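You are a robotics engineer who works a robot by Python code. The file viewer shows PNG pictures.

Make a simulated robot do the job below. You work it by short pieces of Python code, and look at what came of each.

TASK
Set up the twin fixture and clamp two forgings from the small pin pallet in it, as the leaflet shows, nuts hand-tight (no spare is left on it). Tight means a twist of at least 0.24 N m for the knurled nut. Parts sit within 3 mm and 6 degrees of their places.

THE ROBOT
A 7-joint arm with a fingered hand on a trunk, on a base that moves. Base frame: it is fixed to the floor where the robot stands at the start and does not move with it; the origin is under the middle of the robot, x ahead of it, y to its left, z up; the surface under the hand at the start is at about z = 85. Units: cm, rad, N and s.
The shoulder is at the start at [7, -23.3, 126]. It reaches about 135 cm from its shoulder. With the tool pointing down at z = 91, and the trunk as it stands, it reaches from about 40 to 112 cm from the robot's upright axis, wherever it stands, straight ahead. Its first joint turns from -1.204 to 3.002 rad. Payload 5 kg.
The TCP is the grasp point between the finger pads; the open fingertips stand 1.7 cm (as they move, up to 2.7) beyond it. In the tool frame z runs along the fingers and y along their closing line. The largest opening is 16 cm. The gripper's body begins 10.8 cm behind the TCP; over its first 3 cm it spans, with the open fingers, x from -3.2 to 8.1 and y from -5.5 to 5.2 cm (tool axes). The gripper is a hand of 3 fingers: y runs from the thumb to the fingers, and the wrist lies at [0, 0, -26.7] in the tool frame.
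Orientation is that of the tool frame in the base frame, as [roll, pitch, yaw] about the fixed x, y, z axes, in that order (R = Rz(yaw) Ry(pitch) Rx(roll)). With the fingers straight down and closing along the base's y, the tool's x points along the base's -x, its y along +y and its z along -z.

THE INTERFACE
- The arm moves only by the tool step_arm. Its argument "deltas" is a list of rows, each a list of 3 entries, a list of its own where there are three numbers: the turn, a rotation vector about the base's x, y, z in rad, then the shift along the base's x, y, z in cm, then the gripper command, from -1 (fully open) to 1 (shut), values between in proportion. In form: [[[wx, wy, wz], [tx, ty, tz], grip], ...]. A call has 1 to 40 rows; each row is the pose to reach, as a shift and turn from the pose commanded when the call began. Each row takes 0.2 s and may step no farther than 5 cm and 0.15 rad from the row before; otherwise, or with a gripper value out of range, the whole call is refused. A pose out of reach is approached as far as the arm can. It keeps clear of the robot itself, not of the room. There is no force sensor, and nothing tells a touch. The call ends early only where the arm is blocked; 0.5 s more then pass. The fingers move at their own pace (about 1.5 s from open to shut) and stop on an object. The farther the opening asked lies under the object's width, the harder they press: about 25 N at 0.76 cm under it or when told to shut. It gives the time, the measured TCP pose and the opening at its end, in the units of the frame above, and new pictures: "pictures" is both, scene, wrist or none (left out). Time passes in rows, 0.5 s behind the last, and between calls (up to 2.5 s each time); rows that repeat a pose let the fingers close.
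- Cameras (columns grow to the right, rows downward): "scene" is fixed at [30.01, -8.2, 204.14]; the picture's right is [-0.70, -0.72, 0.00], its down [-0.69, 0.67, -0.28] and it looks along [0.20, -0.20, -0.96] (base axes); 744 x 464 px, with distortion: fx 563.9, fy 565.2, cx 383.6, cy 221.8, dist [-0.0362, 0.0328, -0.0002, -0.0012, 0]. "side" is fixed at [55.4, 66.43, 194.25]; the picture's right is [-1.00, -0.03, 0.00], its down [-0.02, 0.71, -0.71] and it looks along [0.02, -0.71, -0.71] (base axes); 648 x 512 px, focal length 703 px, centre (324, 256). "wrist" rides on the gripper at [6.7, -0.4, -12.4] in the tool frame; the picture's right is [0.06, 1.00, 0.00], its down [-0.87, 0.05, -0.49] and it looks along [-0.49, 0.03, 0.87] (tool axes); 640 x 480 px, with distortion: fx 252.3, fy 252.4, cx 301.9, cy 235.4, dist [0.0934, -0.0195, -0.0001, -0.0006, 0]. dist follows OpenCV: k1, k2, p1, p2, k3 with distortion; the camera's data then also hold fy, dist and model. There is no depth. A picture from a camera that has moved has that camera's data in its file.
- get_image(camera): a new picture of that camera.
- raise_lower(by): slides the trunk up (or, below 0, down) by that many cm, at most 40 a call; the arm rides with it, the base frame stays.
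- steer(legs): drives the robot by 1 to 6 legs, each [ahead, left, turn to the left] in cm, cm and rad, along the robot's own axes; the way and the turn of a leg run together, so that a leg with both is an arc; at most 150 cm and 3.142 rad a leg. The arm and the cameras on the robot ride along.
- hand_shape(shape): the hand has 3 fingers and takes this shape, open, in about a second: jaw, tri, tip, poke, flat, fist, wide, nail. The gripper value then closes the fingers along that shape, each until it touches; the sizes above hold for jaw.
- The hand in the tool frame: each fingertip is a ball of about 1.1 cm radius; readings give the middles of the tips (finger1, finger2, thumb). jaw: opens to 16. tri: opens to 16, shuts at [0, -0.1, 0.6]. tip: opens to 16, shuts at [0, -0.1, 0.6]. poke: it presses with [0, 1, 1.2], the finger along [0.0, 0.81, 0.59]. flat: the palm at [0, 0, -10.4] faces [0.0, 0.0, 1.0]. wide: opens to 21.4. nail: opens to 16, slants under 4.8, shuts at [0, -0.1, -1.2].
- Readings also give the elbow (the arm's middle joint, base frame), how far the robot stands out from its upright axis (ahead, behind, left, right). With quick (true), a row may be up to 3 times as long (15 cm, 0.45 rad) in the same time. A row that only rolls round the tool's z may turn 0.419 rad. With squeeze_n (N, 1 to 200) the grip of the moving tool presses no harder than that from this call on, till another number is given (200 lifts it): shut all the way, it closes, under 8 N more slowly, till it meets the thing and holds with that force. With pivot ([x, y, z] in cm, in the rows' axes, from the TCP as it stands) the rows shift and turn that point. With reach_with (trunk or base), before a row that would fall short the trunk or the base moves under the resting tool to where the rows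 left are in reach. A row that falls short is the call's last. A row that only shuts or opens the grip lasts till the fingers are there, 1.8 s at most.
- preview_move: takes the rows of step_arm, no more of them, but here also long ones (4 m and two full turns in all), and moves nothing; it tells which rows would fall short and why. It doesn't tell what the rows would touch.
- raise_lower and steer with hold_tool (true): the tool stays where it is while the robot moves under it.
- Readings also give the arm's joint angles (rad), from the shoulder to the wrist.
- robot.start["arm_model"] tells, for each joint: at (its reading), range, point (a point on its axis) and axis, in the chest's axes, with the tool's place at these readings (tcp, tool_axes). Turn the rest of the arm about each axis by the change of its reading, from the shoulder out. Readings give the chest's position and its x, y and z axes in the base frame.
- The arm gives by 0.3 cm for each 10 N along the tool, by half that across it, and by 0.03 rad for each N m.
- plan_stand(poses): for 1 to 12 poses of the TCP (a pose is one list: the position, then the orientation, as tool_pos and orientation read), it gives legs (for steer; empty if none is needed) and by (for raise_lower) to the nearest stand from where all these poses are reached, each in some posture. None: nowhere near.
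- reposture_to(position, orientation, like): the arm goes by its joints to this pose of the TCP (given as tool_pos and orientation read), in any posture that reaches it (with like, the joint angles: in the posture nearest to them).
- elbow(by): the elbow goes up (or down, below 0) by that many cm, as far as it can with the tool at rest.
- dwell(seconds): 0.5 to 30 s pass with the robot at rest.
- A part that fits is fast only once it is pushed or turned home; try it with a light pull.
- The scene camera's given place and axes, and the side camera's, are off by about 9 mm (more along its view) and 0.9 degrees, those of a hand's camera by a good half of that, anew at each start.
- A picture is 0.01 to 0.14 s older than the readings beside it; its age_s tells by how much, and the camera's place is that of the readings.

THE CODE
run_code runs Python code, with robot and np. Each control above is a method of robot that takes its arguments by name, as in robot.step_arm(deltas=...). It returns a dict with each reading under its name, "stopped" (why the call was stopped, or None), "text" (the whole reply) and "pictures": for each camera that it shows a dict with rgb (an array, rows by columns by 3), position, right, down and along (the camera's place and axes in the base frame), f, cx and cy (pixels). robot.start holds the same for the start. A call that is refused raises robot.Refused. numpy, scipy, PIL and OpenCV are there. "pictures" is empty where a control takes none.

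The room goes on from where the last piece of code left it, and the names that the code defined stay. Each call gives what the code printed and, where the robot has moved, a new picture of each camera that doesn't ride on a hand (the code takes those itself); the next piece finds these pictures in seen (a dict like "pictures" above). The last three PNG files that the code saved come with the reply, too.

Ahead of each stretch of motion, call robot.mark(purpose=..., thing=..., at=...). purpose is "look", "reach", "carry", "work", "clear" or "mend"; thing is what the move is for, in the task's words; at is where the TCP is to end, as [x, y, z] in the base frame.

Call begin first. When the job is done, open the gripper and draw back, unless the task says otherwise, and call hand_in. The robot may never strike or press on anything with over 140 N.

Request:
begin()

```text
The code runs in /workdir/runs/start0.
clock: 0.0
tool_pos: [40.34, -56.52, 120.7]
orientation: [3.139, -0.001, -3.141]
gripper_width: 16.0
shape: jaw
fingertips: [[1.53, 8.93, 0.66], [-1.46, 9.02, 0.59], [-0.02, -9.15, 0.59]]
joint angles: [0.377, 2.175, -0.061, 2.264, -1.457, 0.653, 0.595]
elbow: [-1.36, -69.8, 156.68]
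trunk travel left (down, up): [-65.0, 29.0]
robot x, y, heading: [-0.11, 0.08, 0.004]
stands out: [46.5, 28.0, 28.0, 80.7]
chest position: [0.22, -0.67, 125.86]
chest axes: [[1.0, 0.0, -0.0013], [0.0, 1.0, 0.0056], [0.0013, -0.0056, 1.0]]
at 0 s; pictures: scene, side
```

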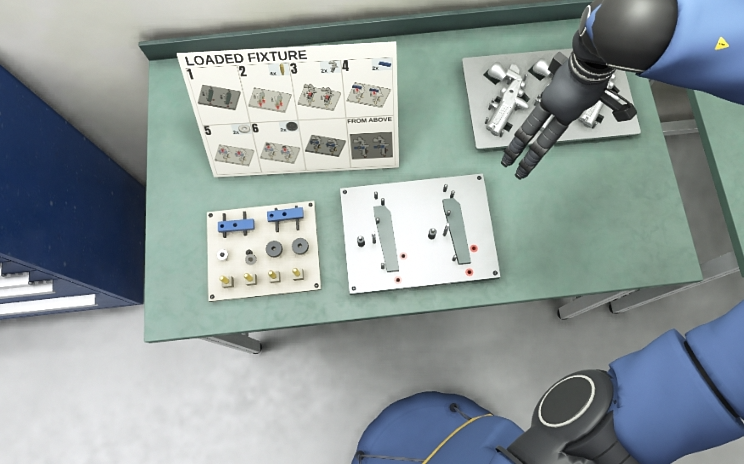

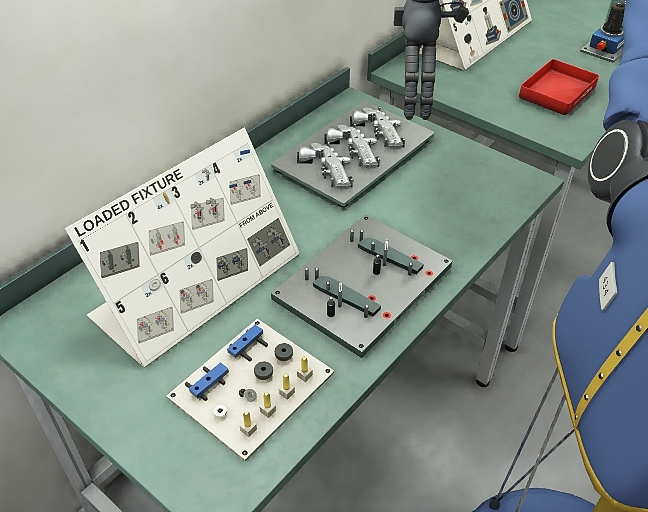

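```python
import numpy as np, cv2
from PIL import Image
print(robot.start.keys())
for k,v in robot.start.items():
    if k not in('pictures',): print(k, v)
P=robot.start['pictures']
for k,v in P.items():
    print(k,{a:b for a,b in v.items() if a!='rgb'})
def crop(img,x0,y0,x1,y1,s,name):
    im=Image.fromarray(img).crop((x0,y0,x1,y1)).resize((int((x1-x0)*s),int((y1-y0)*s)),Image.LANCZOS); im.save(name)
sc=P['scene']['rgb']; sd=P['side']['rgb']
crop(sc,170,35,410,185,6,'a.png')
crop(sd,55,120,310,375,5,'b.png')
crop(sc,195,165,515,310,5,'c.png')
```

```text
dict_keys(['stopped', 'text', 'clock', 'tool_pos', 'orientation', 'gripper_width', 'shape', 'fingertips', 'joint angles', 'elbow', 'trunk travel left (down, up)', 'robot x, y, heading', 'stands out', 'chest position', 'chest axes', 'pictures', 'arm_model'])
stopped None
text clock: 0.0
tool_pos: [40.34, -56.52, 120.7]
orientation: [3.139, -0.001, -3.141]
gripper_width: 16.0
shape: jaw
fingertips: [[1.53, 8.93, 0.66], [-1.46, 9.02, 0.59], [-0.02, -9.15, 0.59]]
joint angles: [0.377, 2.175, -0.061, 2.264, -1.457, 0.653, 0.595]
elbow: [-1.36, -69.8, 156.68]
trunk travel left (down, up): [-65.0, 29.0]
robot x, y, heading: [-0.11, 0.08, 0.004]
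stands out: [46.5, 28.0, 28.0, 80.7]
chest position: [0.22, -0.67, 125.86]
chest axes: [[1.0, 0.0, -0.0013], [0.0, 1.0, 0.0056], [0.0013, -0.0056, 1.0]]
clock 0.0
tool_pos [40.34, -56.52, 120.7]
orientation [3.139, -0.001, -3.141]
gripper_width 16.0
shape jaw
fingertips [[1.53, 8.93, 0.66], [-1.46, 9.02, 0.59], [-0.02, -9.15, 0.59]]
joint angles [0.377, 2.175, -0.061, 2.264, -1.457, 0.653, 0.595]
elbow [-1.36, -69.8, 156.68]
trunk travel left (down, up) [-65.0, 29.0]
robot x, y, heading [-0.11, 0.08, 0.004]
stands out [46.5, 28.0, 28.0, 80.7]
chest position [0.22, -0.67, 125.86]
chest axes [[1.0, 0.0, -0.0013], [0.0, 1.0, 0.0056], [0.0013, -0.0056, 1.0]]
arm_model {'at': [0.37647, 2.17503, -0.06091, 2.26439, -1.45822, 0.65345, 0.59446], 'range': [[-1.15192, 2.96706], [-0.40143, 2.56563], [-2.56563, 2.56563], [0.03491, 2.51327], [-1.46608, 1.46608], [-2.00713, 2.00713], [-3.00197, 3.00197]], 'point': [[6.84, -13.83, 0.14], [6.84, -22.62, 0.19], [3.31, -36.43, 9.16], [-1.36, -68.79, 31.32], [36.86, -50.08, 29.68], [40.08, -54.9, 22.26], [40.09, -54.96, 16.76]], 'axis': [[0.0, -1.0, 0.0056], [-0.9295, -0.002, -0.3687], [-0.2095, -0.82, 0.5327], [-0.2464, 0.5714, 0.7828], [0.4439, -0.6515, 0.6153], [0.8284, 0.5601, -0.0046], [0.0014, -0.0102, -0.9999]], 'slides': [False, False, False, False, False, False, False], 'tcp': [40.12, -55.18, -4.42], 'tool_axes': [[-1.0, -0.0001, -0.0014], [-0.0001, 0.9999, -0.0102], [0.0014, -0.0102, -0.9999]]}
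scene {'position': array([ 30.01,  -8.2 , 204.14]), 'right': array([-0.6985, -0.7156,  0.    ]), 'down': array([-0.6866,  0.6703, -0.2816]), 'along': array([ 0.2015, -0.1967, -0.9595]), 'f': 563.9, 'cx': 383.6, 'cy': 221.8, 'fy': 565.2, 'dist': array([-0.0362,  0.0328, -0.0002, -0.0012,  0.    ]), 'model': 'radial', 'age_s': 0.04}
wrist {'position': array([ 33.83, -56.86, 133.12]), 'right': array([-6.300e-02,  9.981e-01,  6.000e-04]), 'down': array([0.8694, 0.0546, 0.4912]), 'along': array([ 0.4902,  0.0314, -0.871 ]), 'f': 252.3, 'cx': 301.9, 'cy': 235.4, 'fy': 252.4, 'dist': array([ 0.0934, -0.0195, -0.0001, -0.0006,  0.    ]), 'model': 'radial', 'age_s': 0.017}
side {'position': array([ 55.4 ,  66.43, 194.25]), 'right': array([-0.9997, -0.0259,  0.    ]), 'down': array([-0.0184,  0.7075, -0.7065]), 'along': array([ 0.0183, -0.7063, -0.7077]), 'f': 703.4, 'cx': 324.0, 'cy': 256.0, 'age_s': 0.049}
at 0 s; pictures: a.png, b.png, c.png
```

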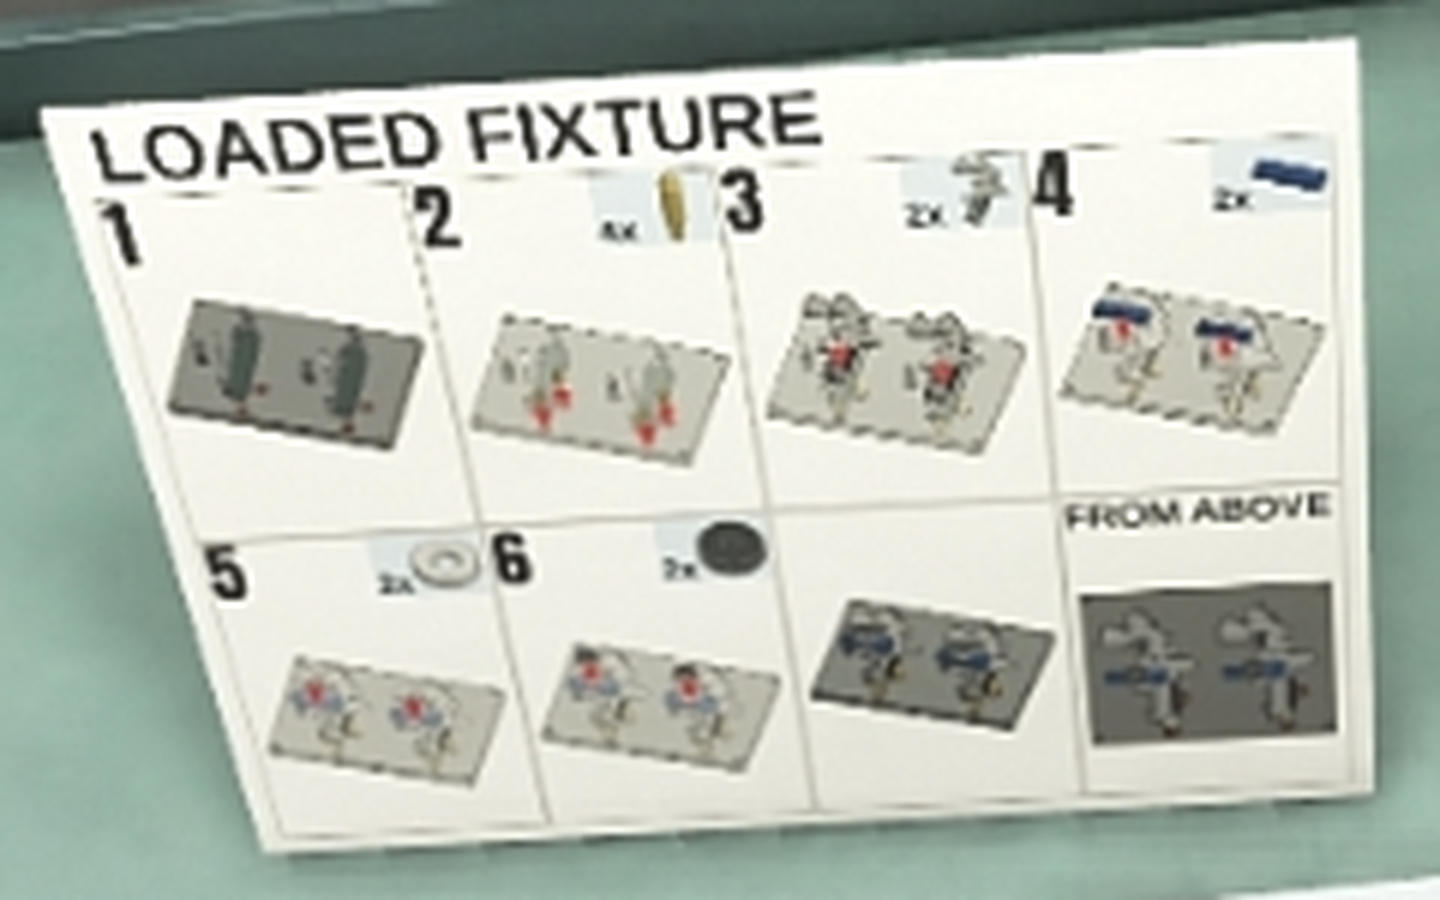

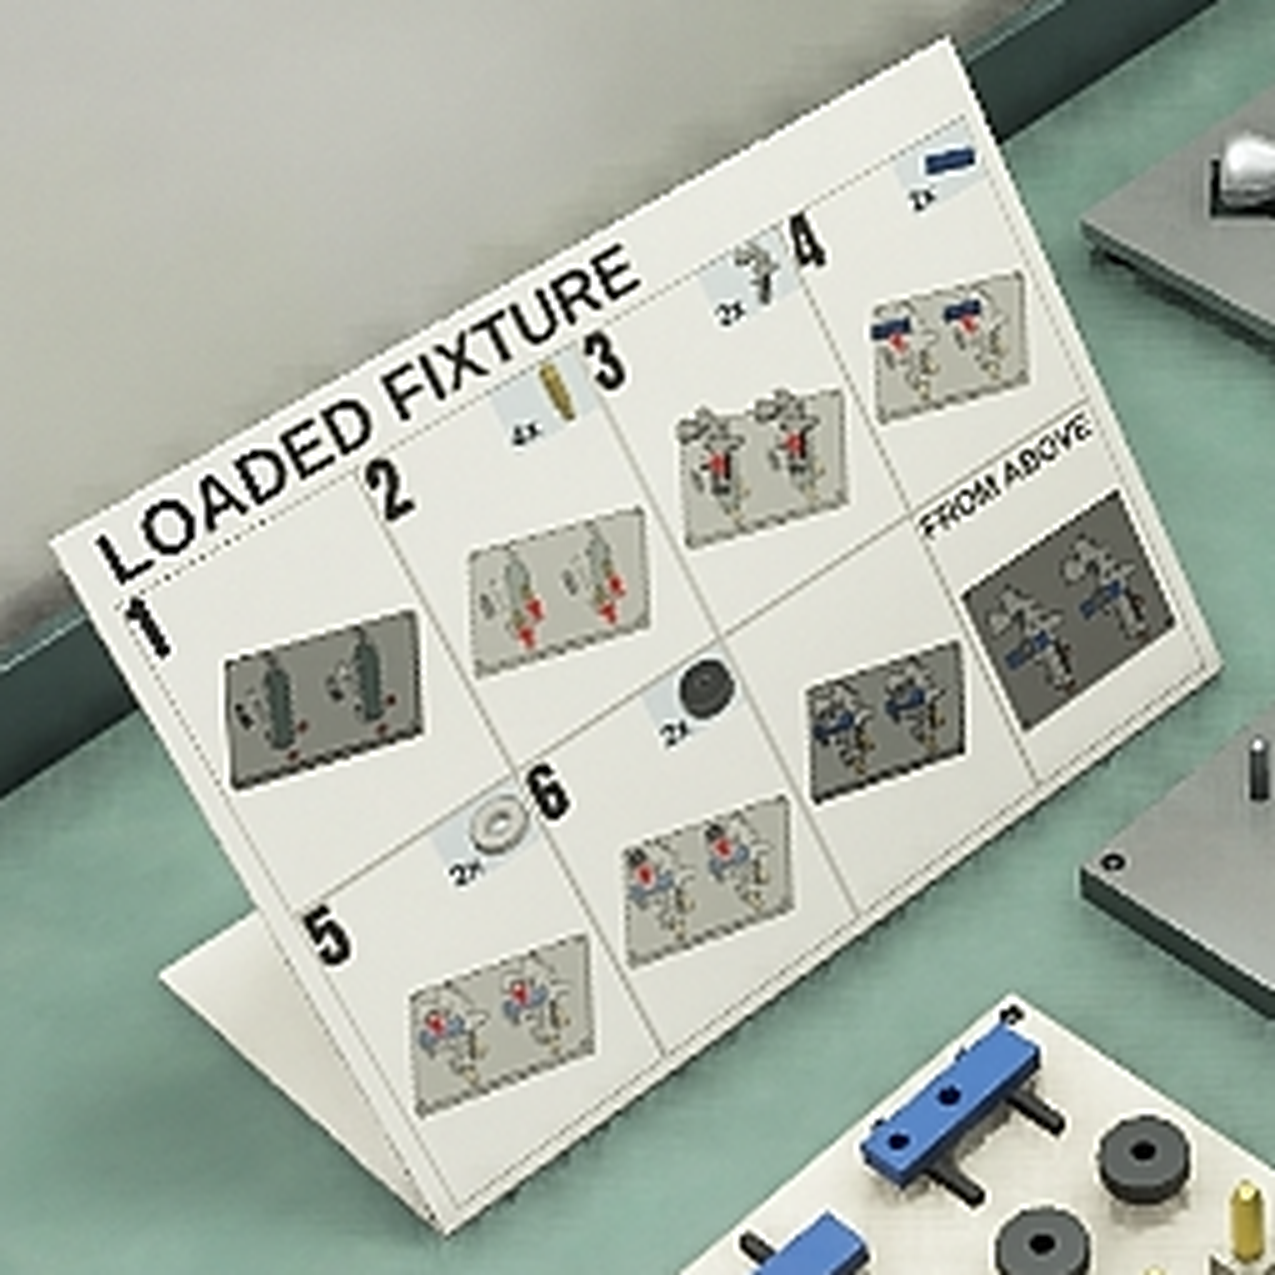

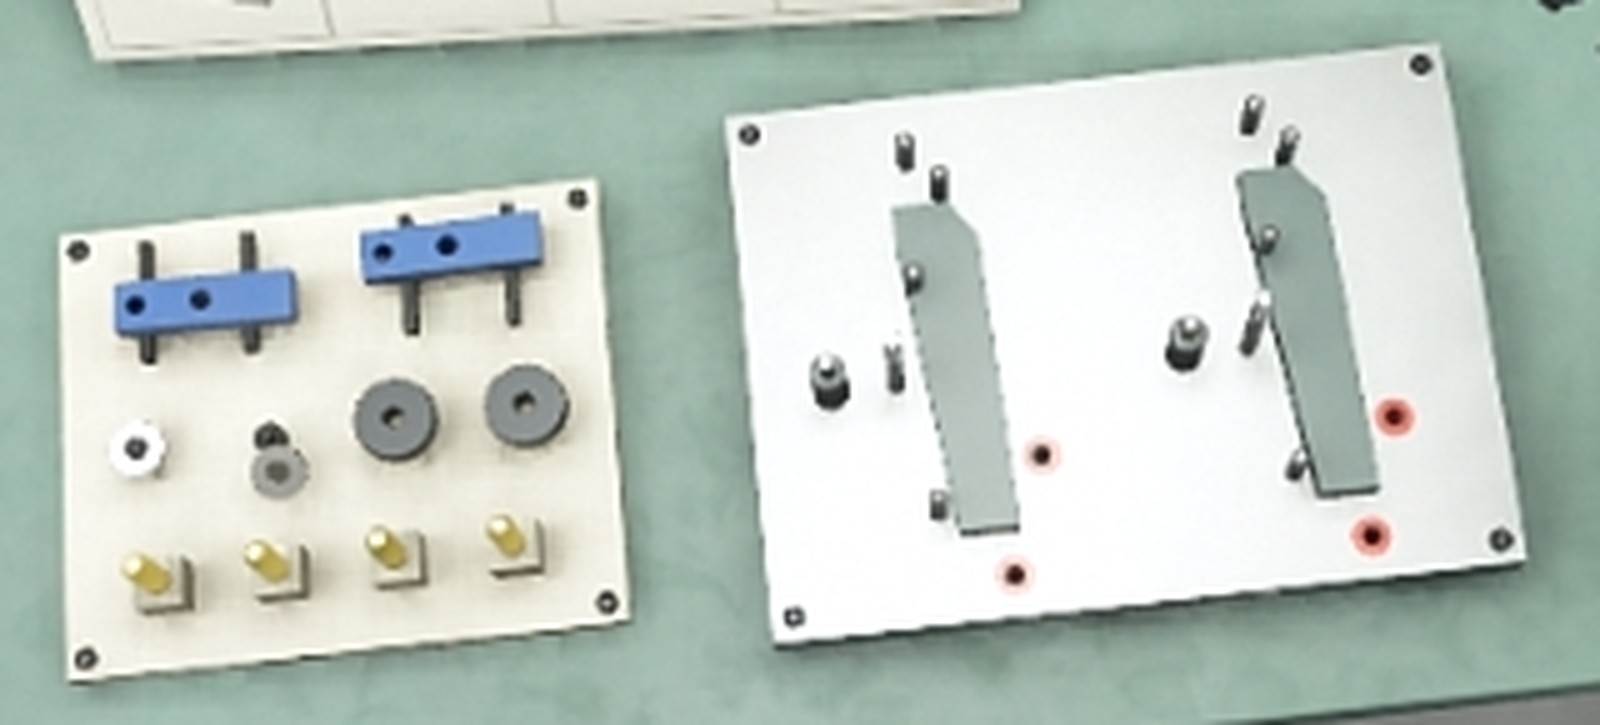

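```python
crop(sd,160,305,345,470,7,'a.png')
crop(sd,260,95,465,365,5,'b.png')
Image.fromarray(P['wrist']['rgb']).resize((1280,960),Image.LANCZOS).save('c.png')
```

```text
at 0 s; pictures: a.png, b.png, c.png
```

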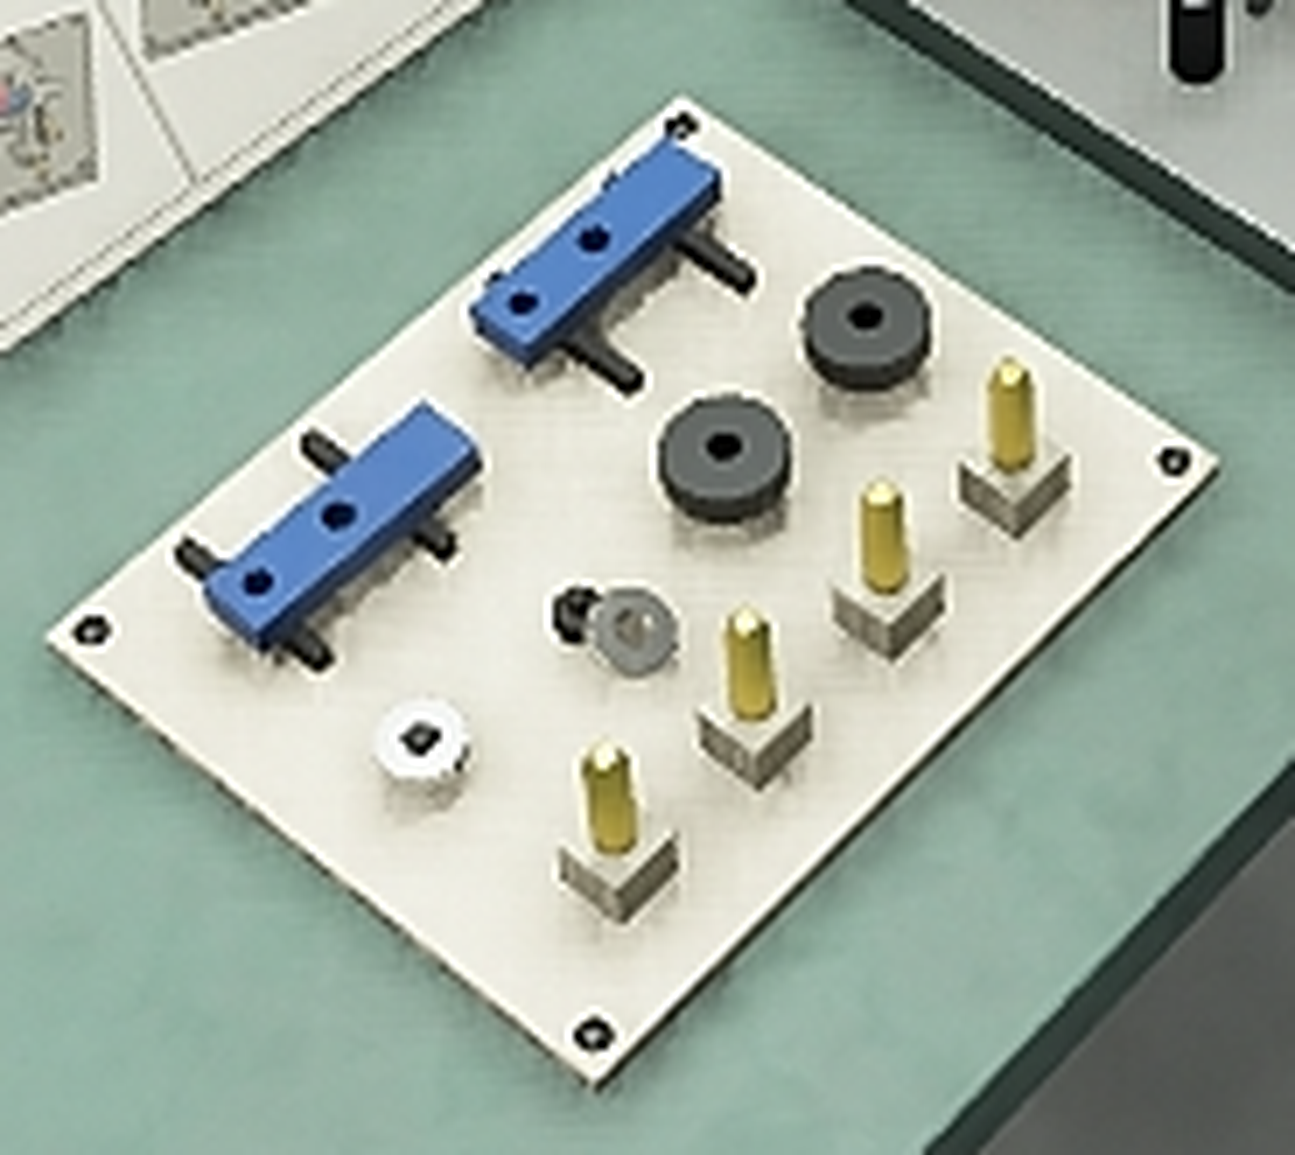

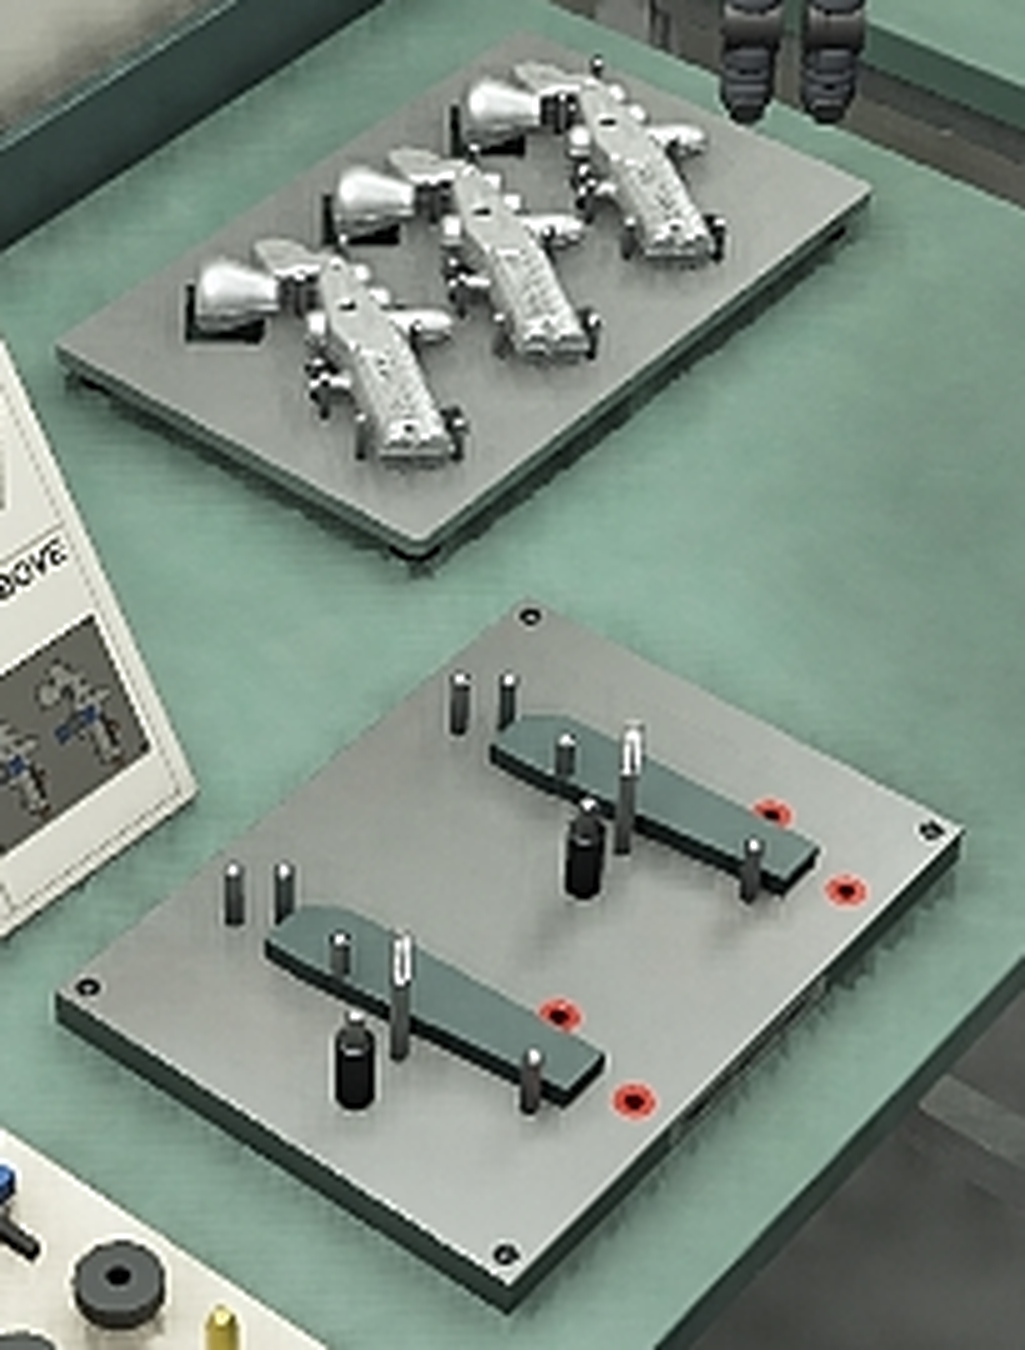

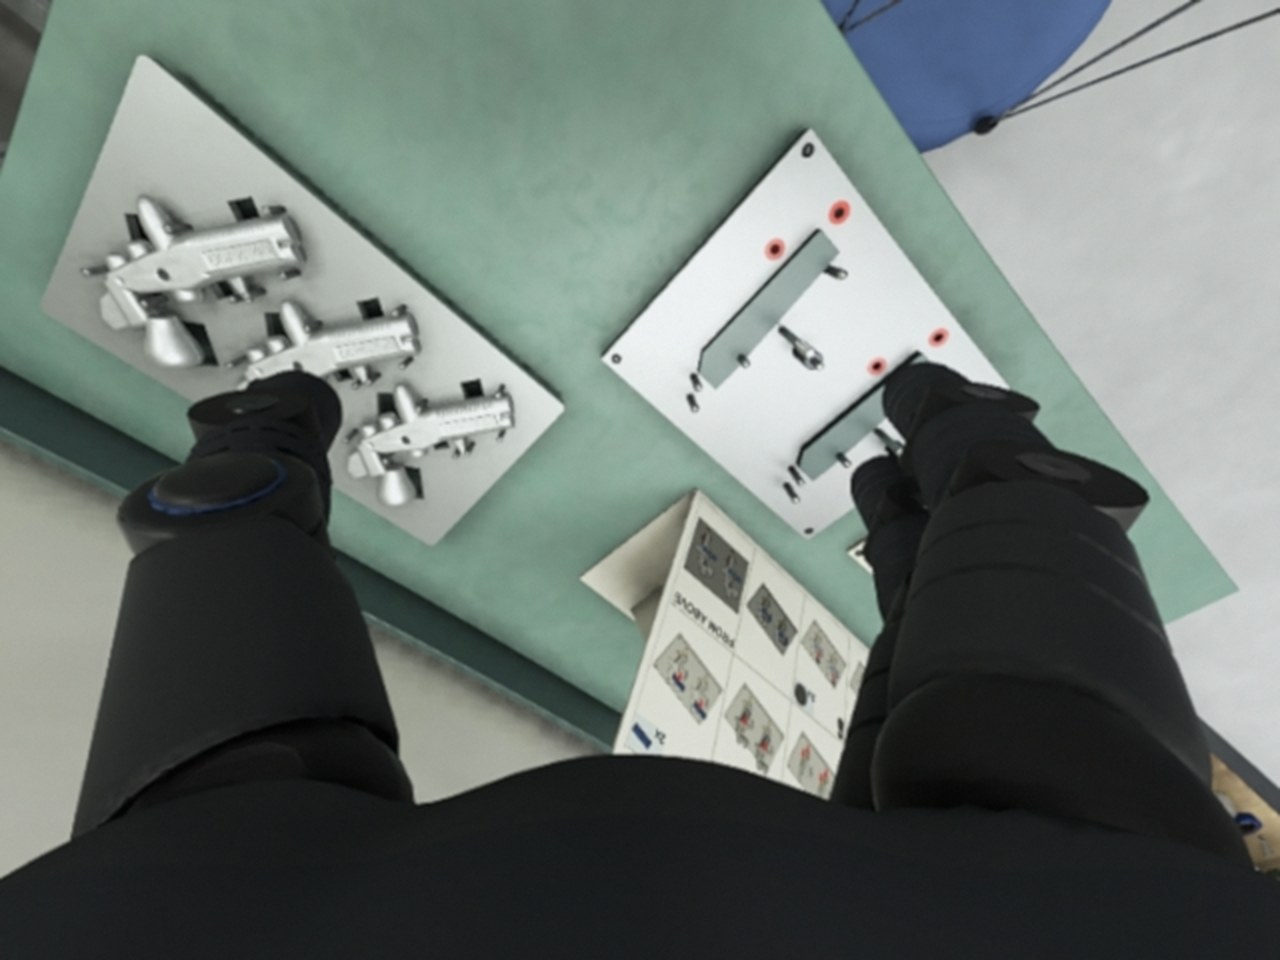

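```python
from scipy.spatial.transform import Rotation as Rot
from scipy.optimize import least_squares
def grab(cam,n=8):
    acc=None
    for i in range(n):
        r=robot.get_image(camera=cam); p=r['pictures'][cam]
        acc=p['rgb'].astype(float) if acc is None else acc+p['rgb']
    p=dict(p); p['rgb']=np.clip(acc/n+0.5,0,255).astype(np.uint8); return p,r
S0,r=grab('scene',8); print(r['text'])
D0,r=grab('side',8); W0,r=grab('wrist',8); print(r['text'])
print(np.abs(S0['rgb'].astype(int)-sc).mean(), np.abs(W0['rgb'].astype(int)-P['wrist']['rgb']).mean())
from PIL import ImageDraw
def zoom(img,x0,y0,x1,y1,s,name,grid=10,pts=None,gamma=1.0):
    if gamma!=1.0: img=(255*(img/255.)**gamma).astype(np.uint8)
    im=Image.fromarray(img).crop((x0,y0,x1,y1)).resize((int((x1-x0)*s),int((y1-y0)*s)),Image.BICUBIC)
    d=ImageDraw.Draw(im)
    if grid:
        for x in range((x0//grid+1)*grid,x1,grid):
            X=(x-x0+0.5)*s; d.line([(X,0),(X,8)],fill=(255,0,255)); d.text((X+2,8),str(x),fill=(255,0,255))
        for y in range((y0//grid+1)*grid,y1,grid):
            Y=(y-y0+0.5)*s; d.line([(0,Y),(8,Y)],fill=(255,0,255)); d.text((10,Y-5),str(y),fill=(255,0,255))
    if pts is not None:
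        for p in pts:
            X=(p[0]-x0+0.5)*s;Y=(p[1]-y0+0.5)*s
            d.line([(X-4,Y),(X+4,Y)],fill=(255,0,0)); d.line([(X,Y-4),(X,Y+4)],fill=(255,0,0))
    im.save(name)
zoom(S0['rgb'],200,195,330,305,10,'a.png')
zoom(S0['rgb'],335,168,505,298,8,'b.png')
zoom(S0['rgb'],455,40,650,155,7,'c.png')
```

```text
taken
taken
0.6125691354591521 5.496252170138889
at 0 s; pictures: a.png, b.png, c.png
```

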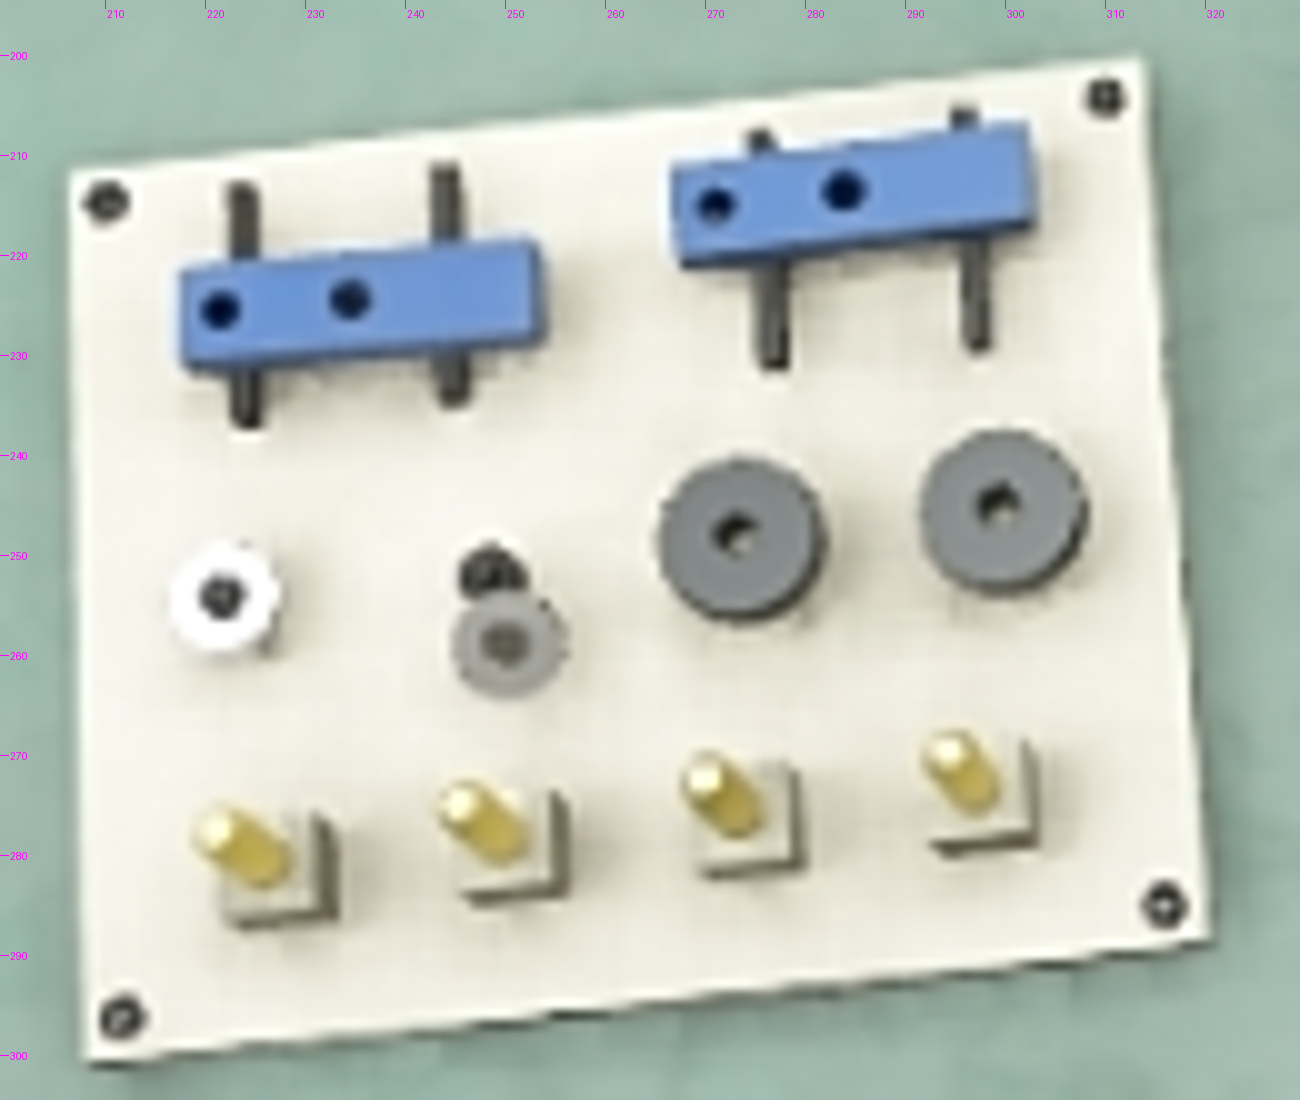

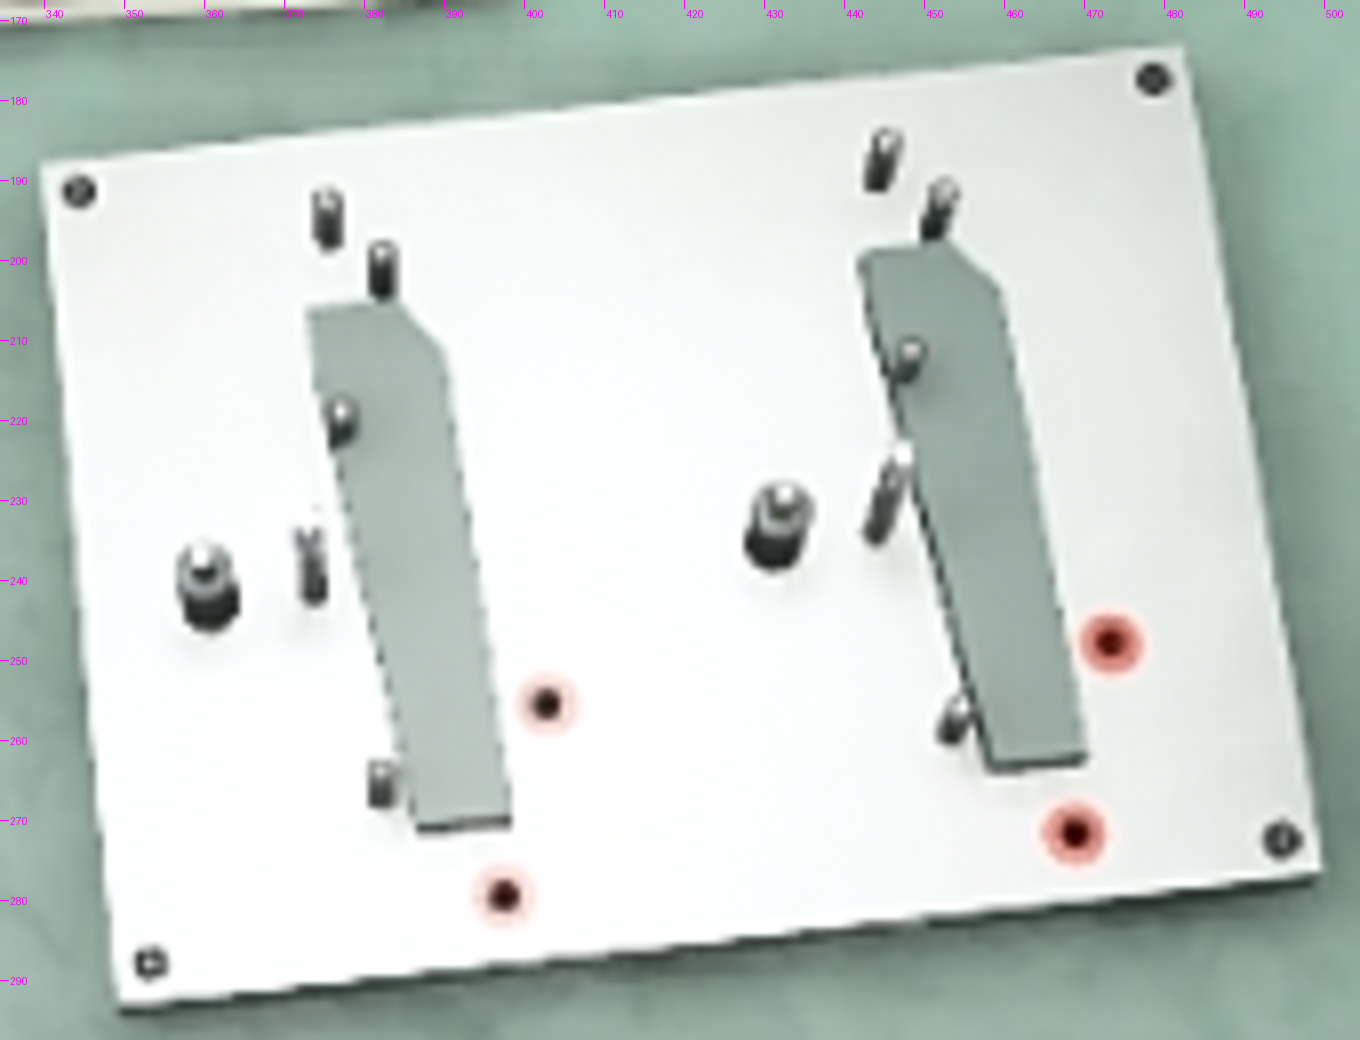

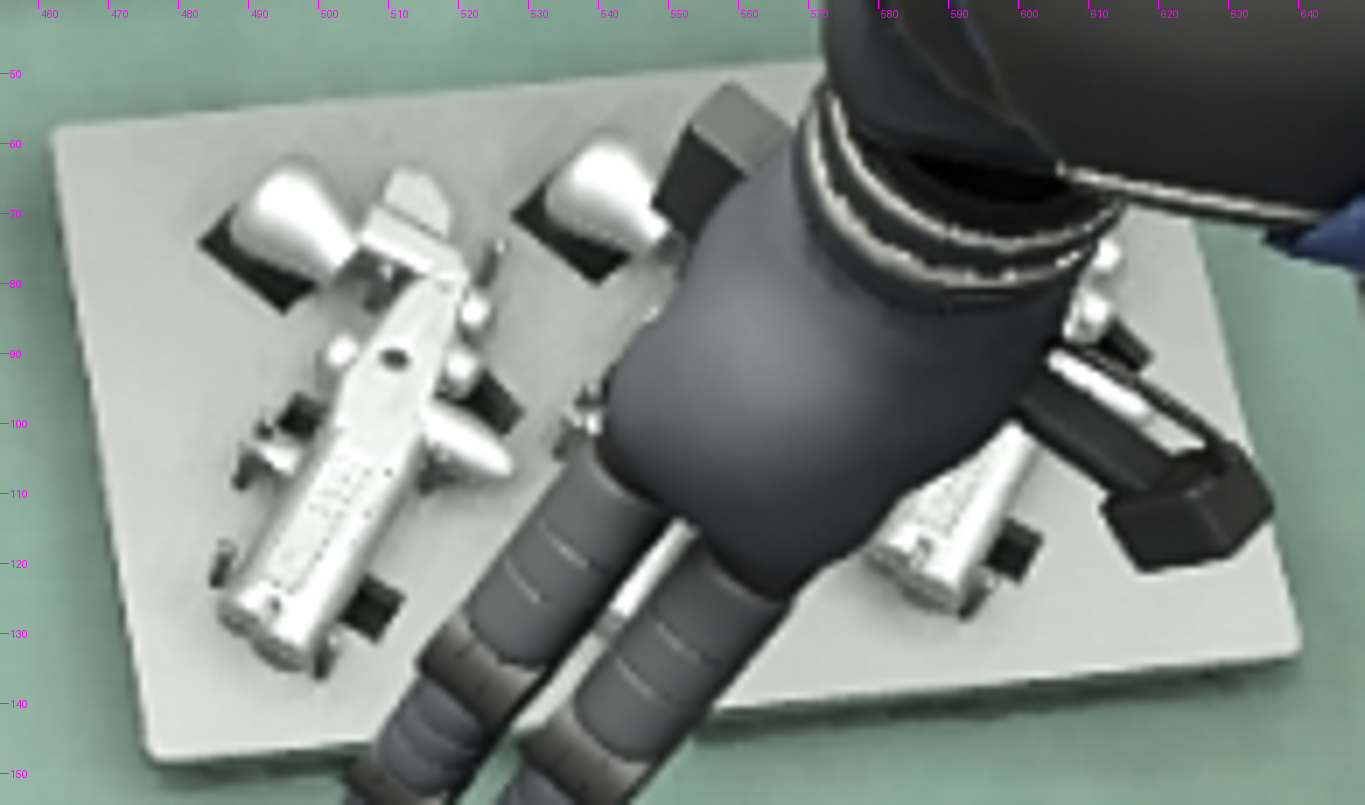

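```python
zoom(D0['rgb'],162,312,340,465,8,'a.png')
zoom(D0['rgb'],265,210,460,362,7,'b.png')
zoom(W0['rgb'],290,55,500,280,6,'c.png')
```

```text
at 0 s; pictures: a.png, b.png, c.png
```

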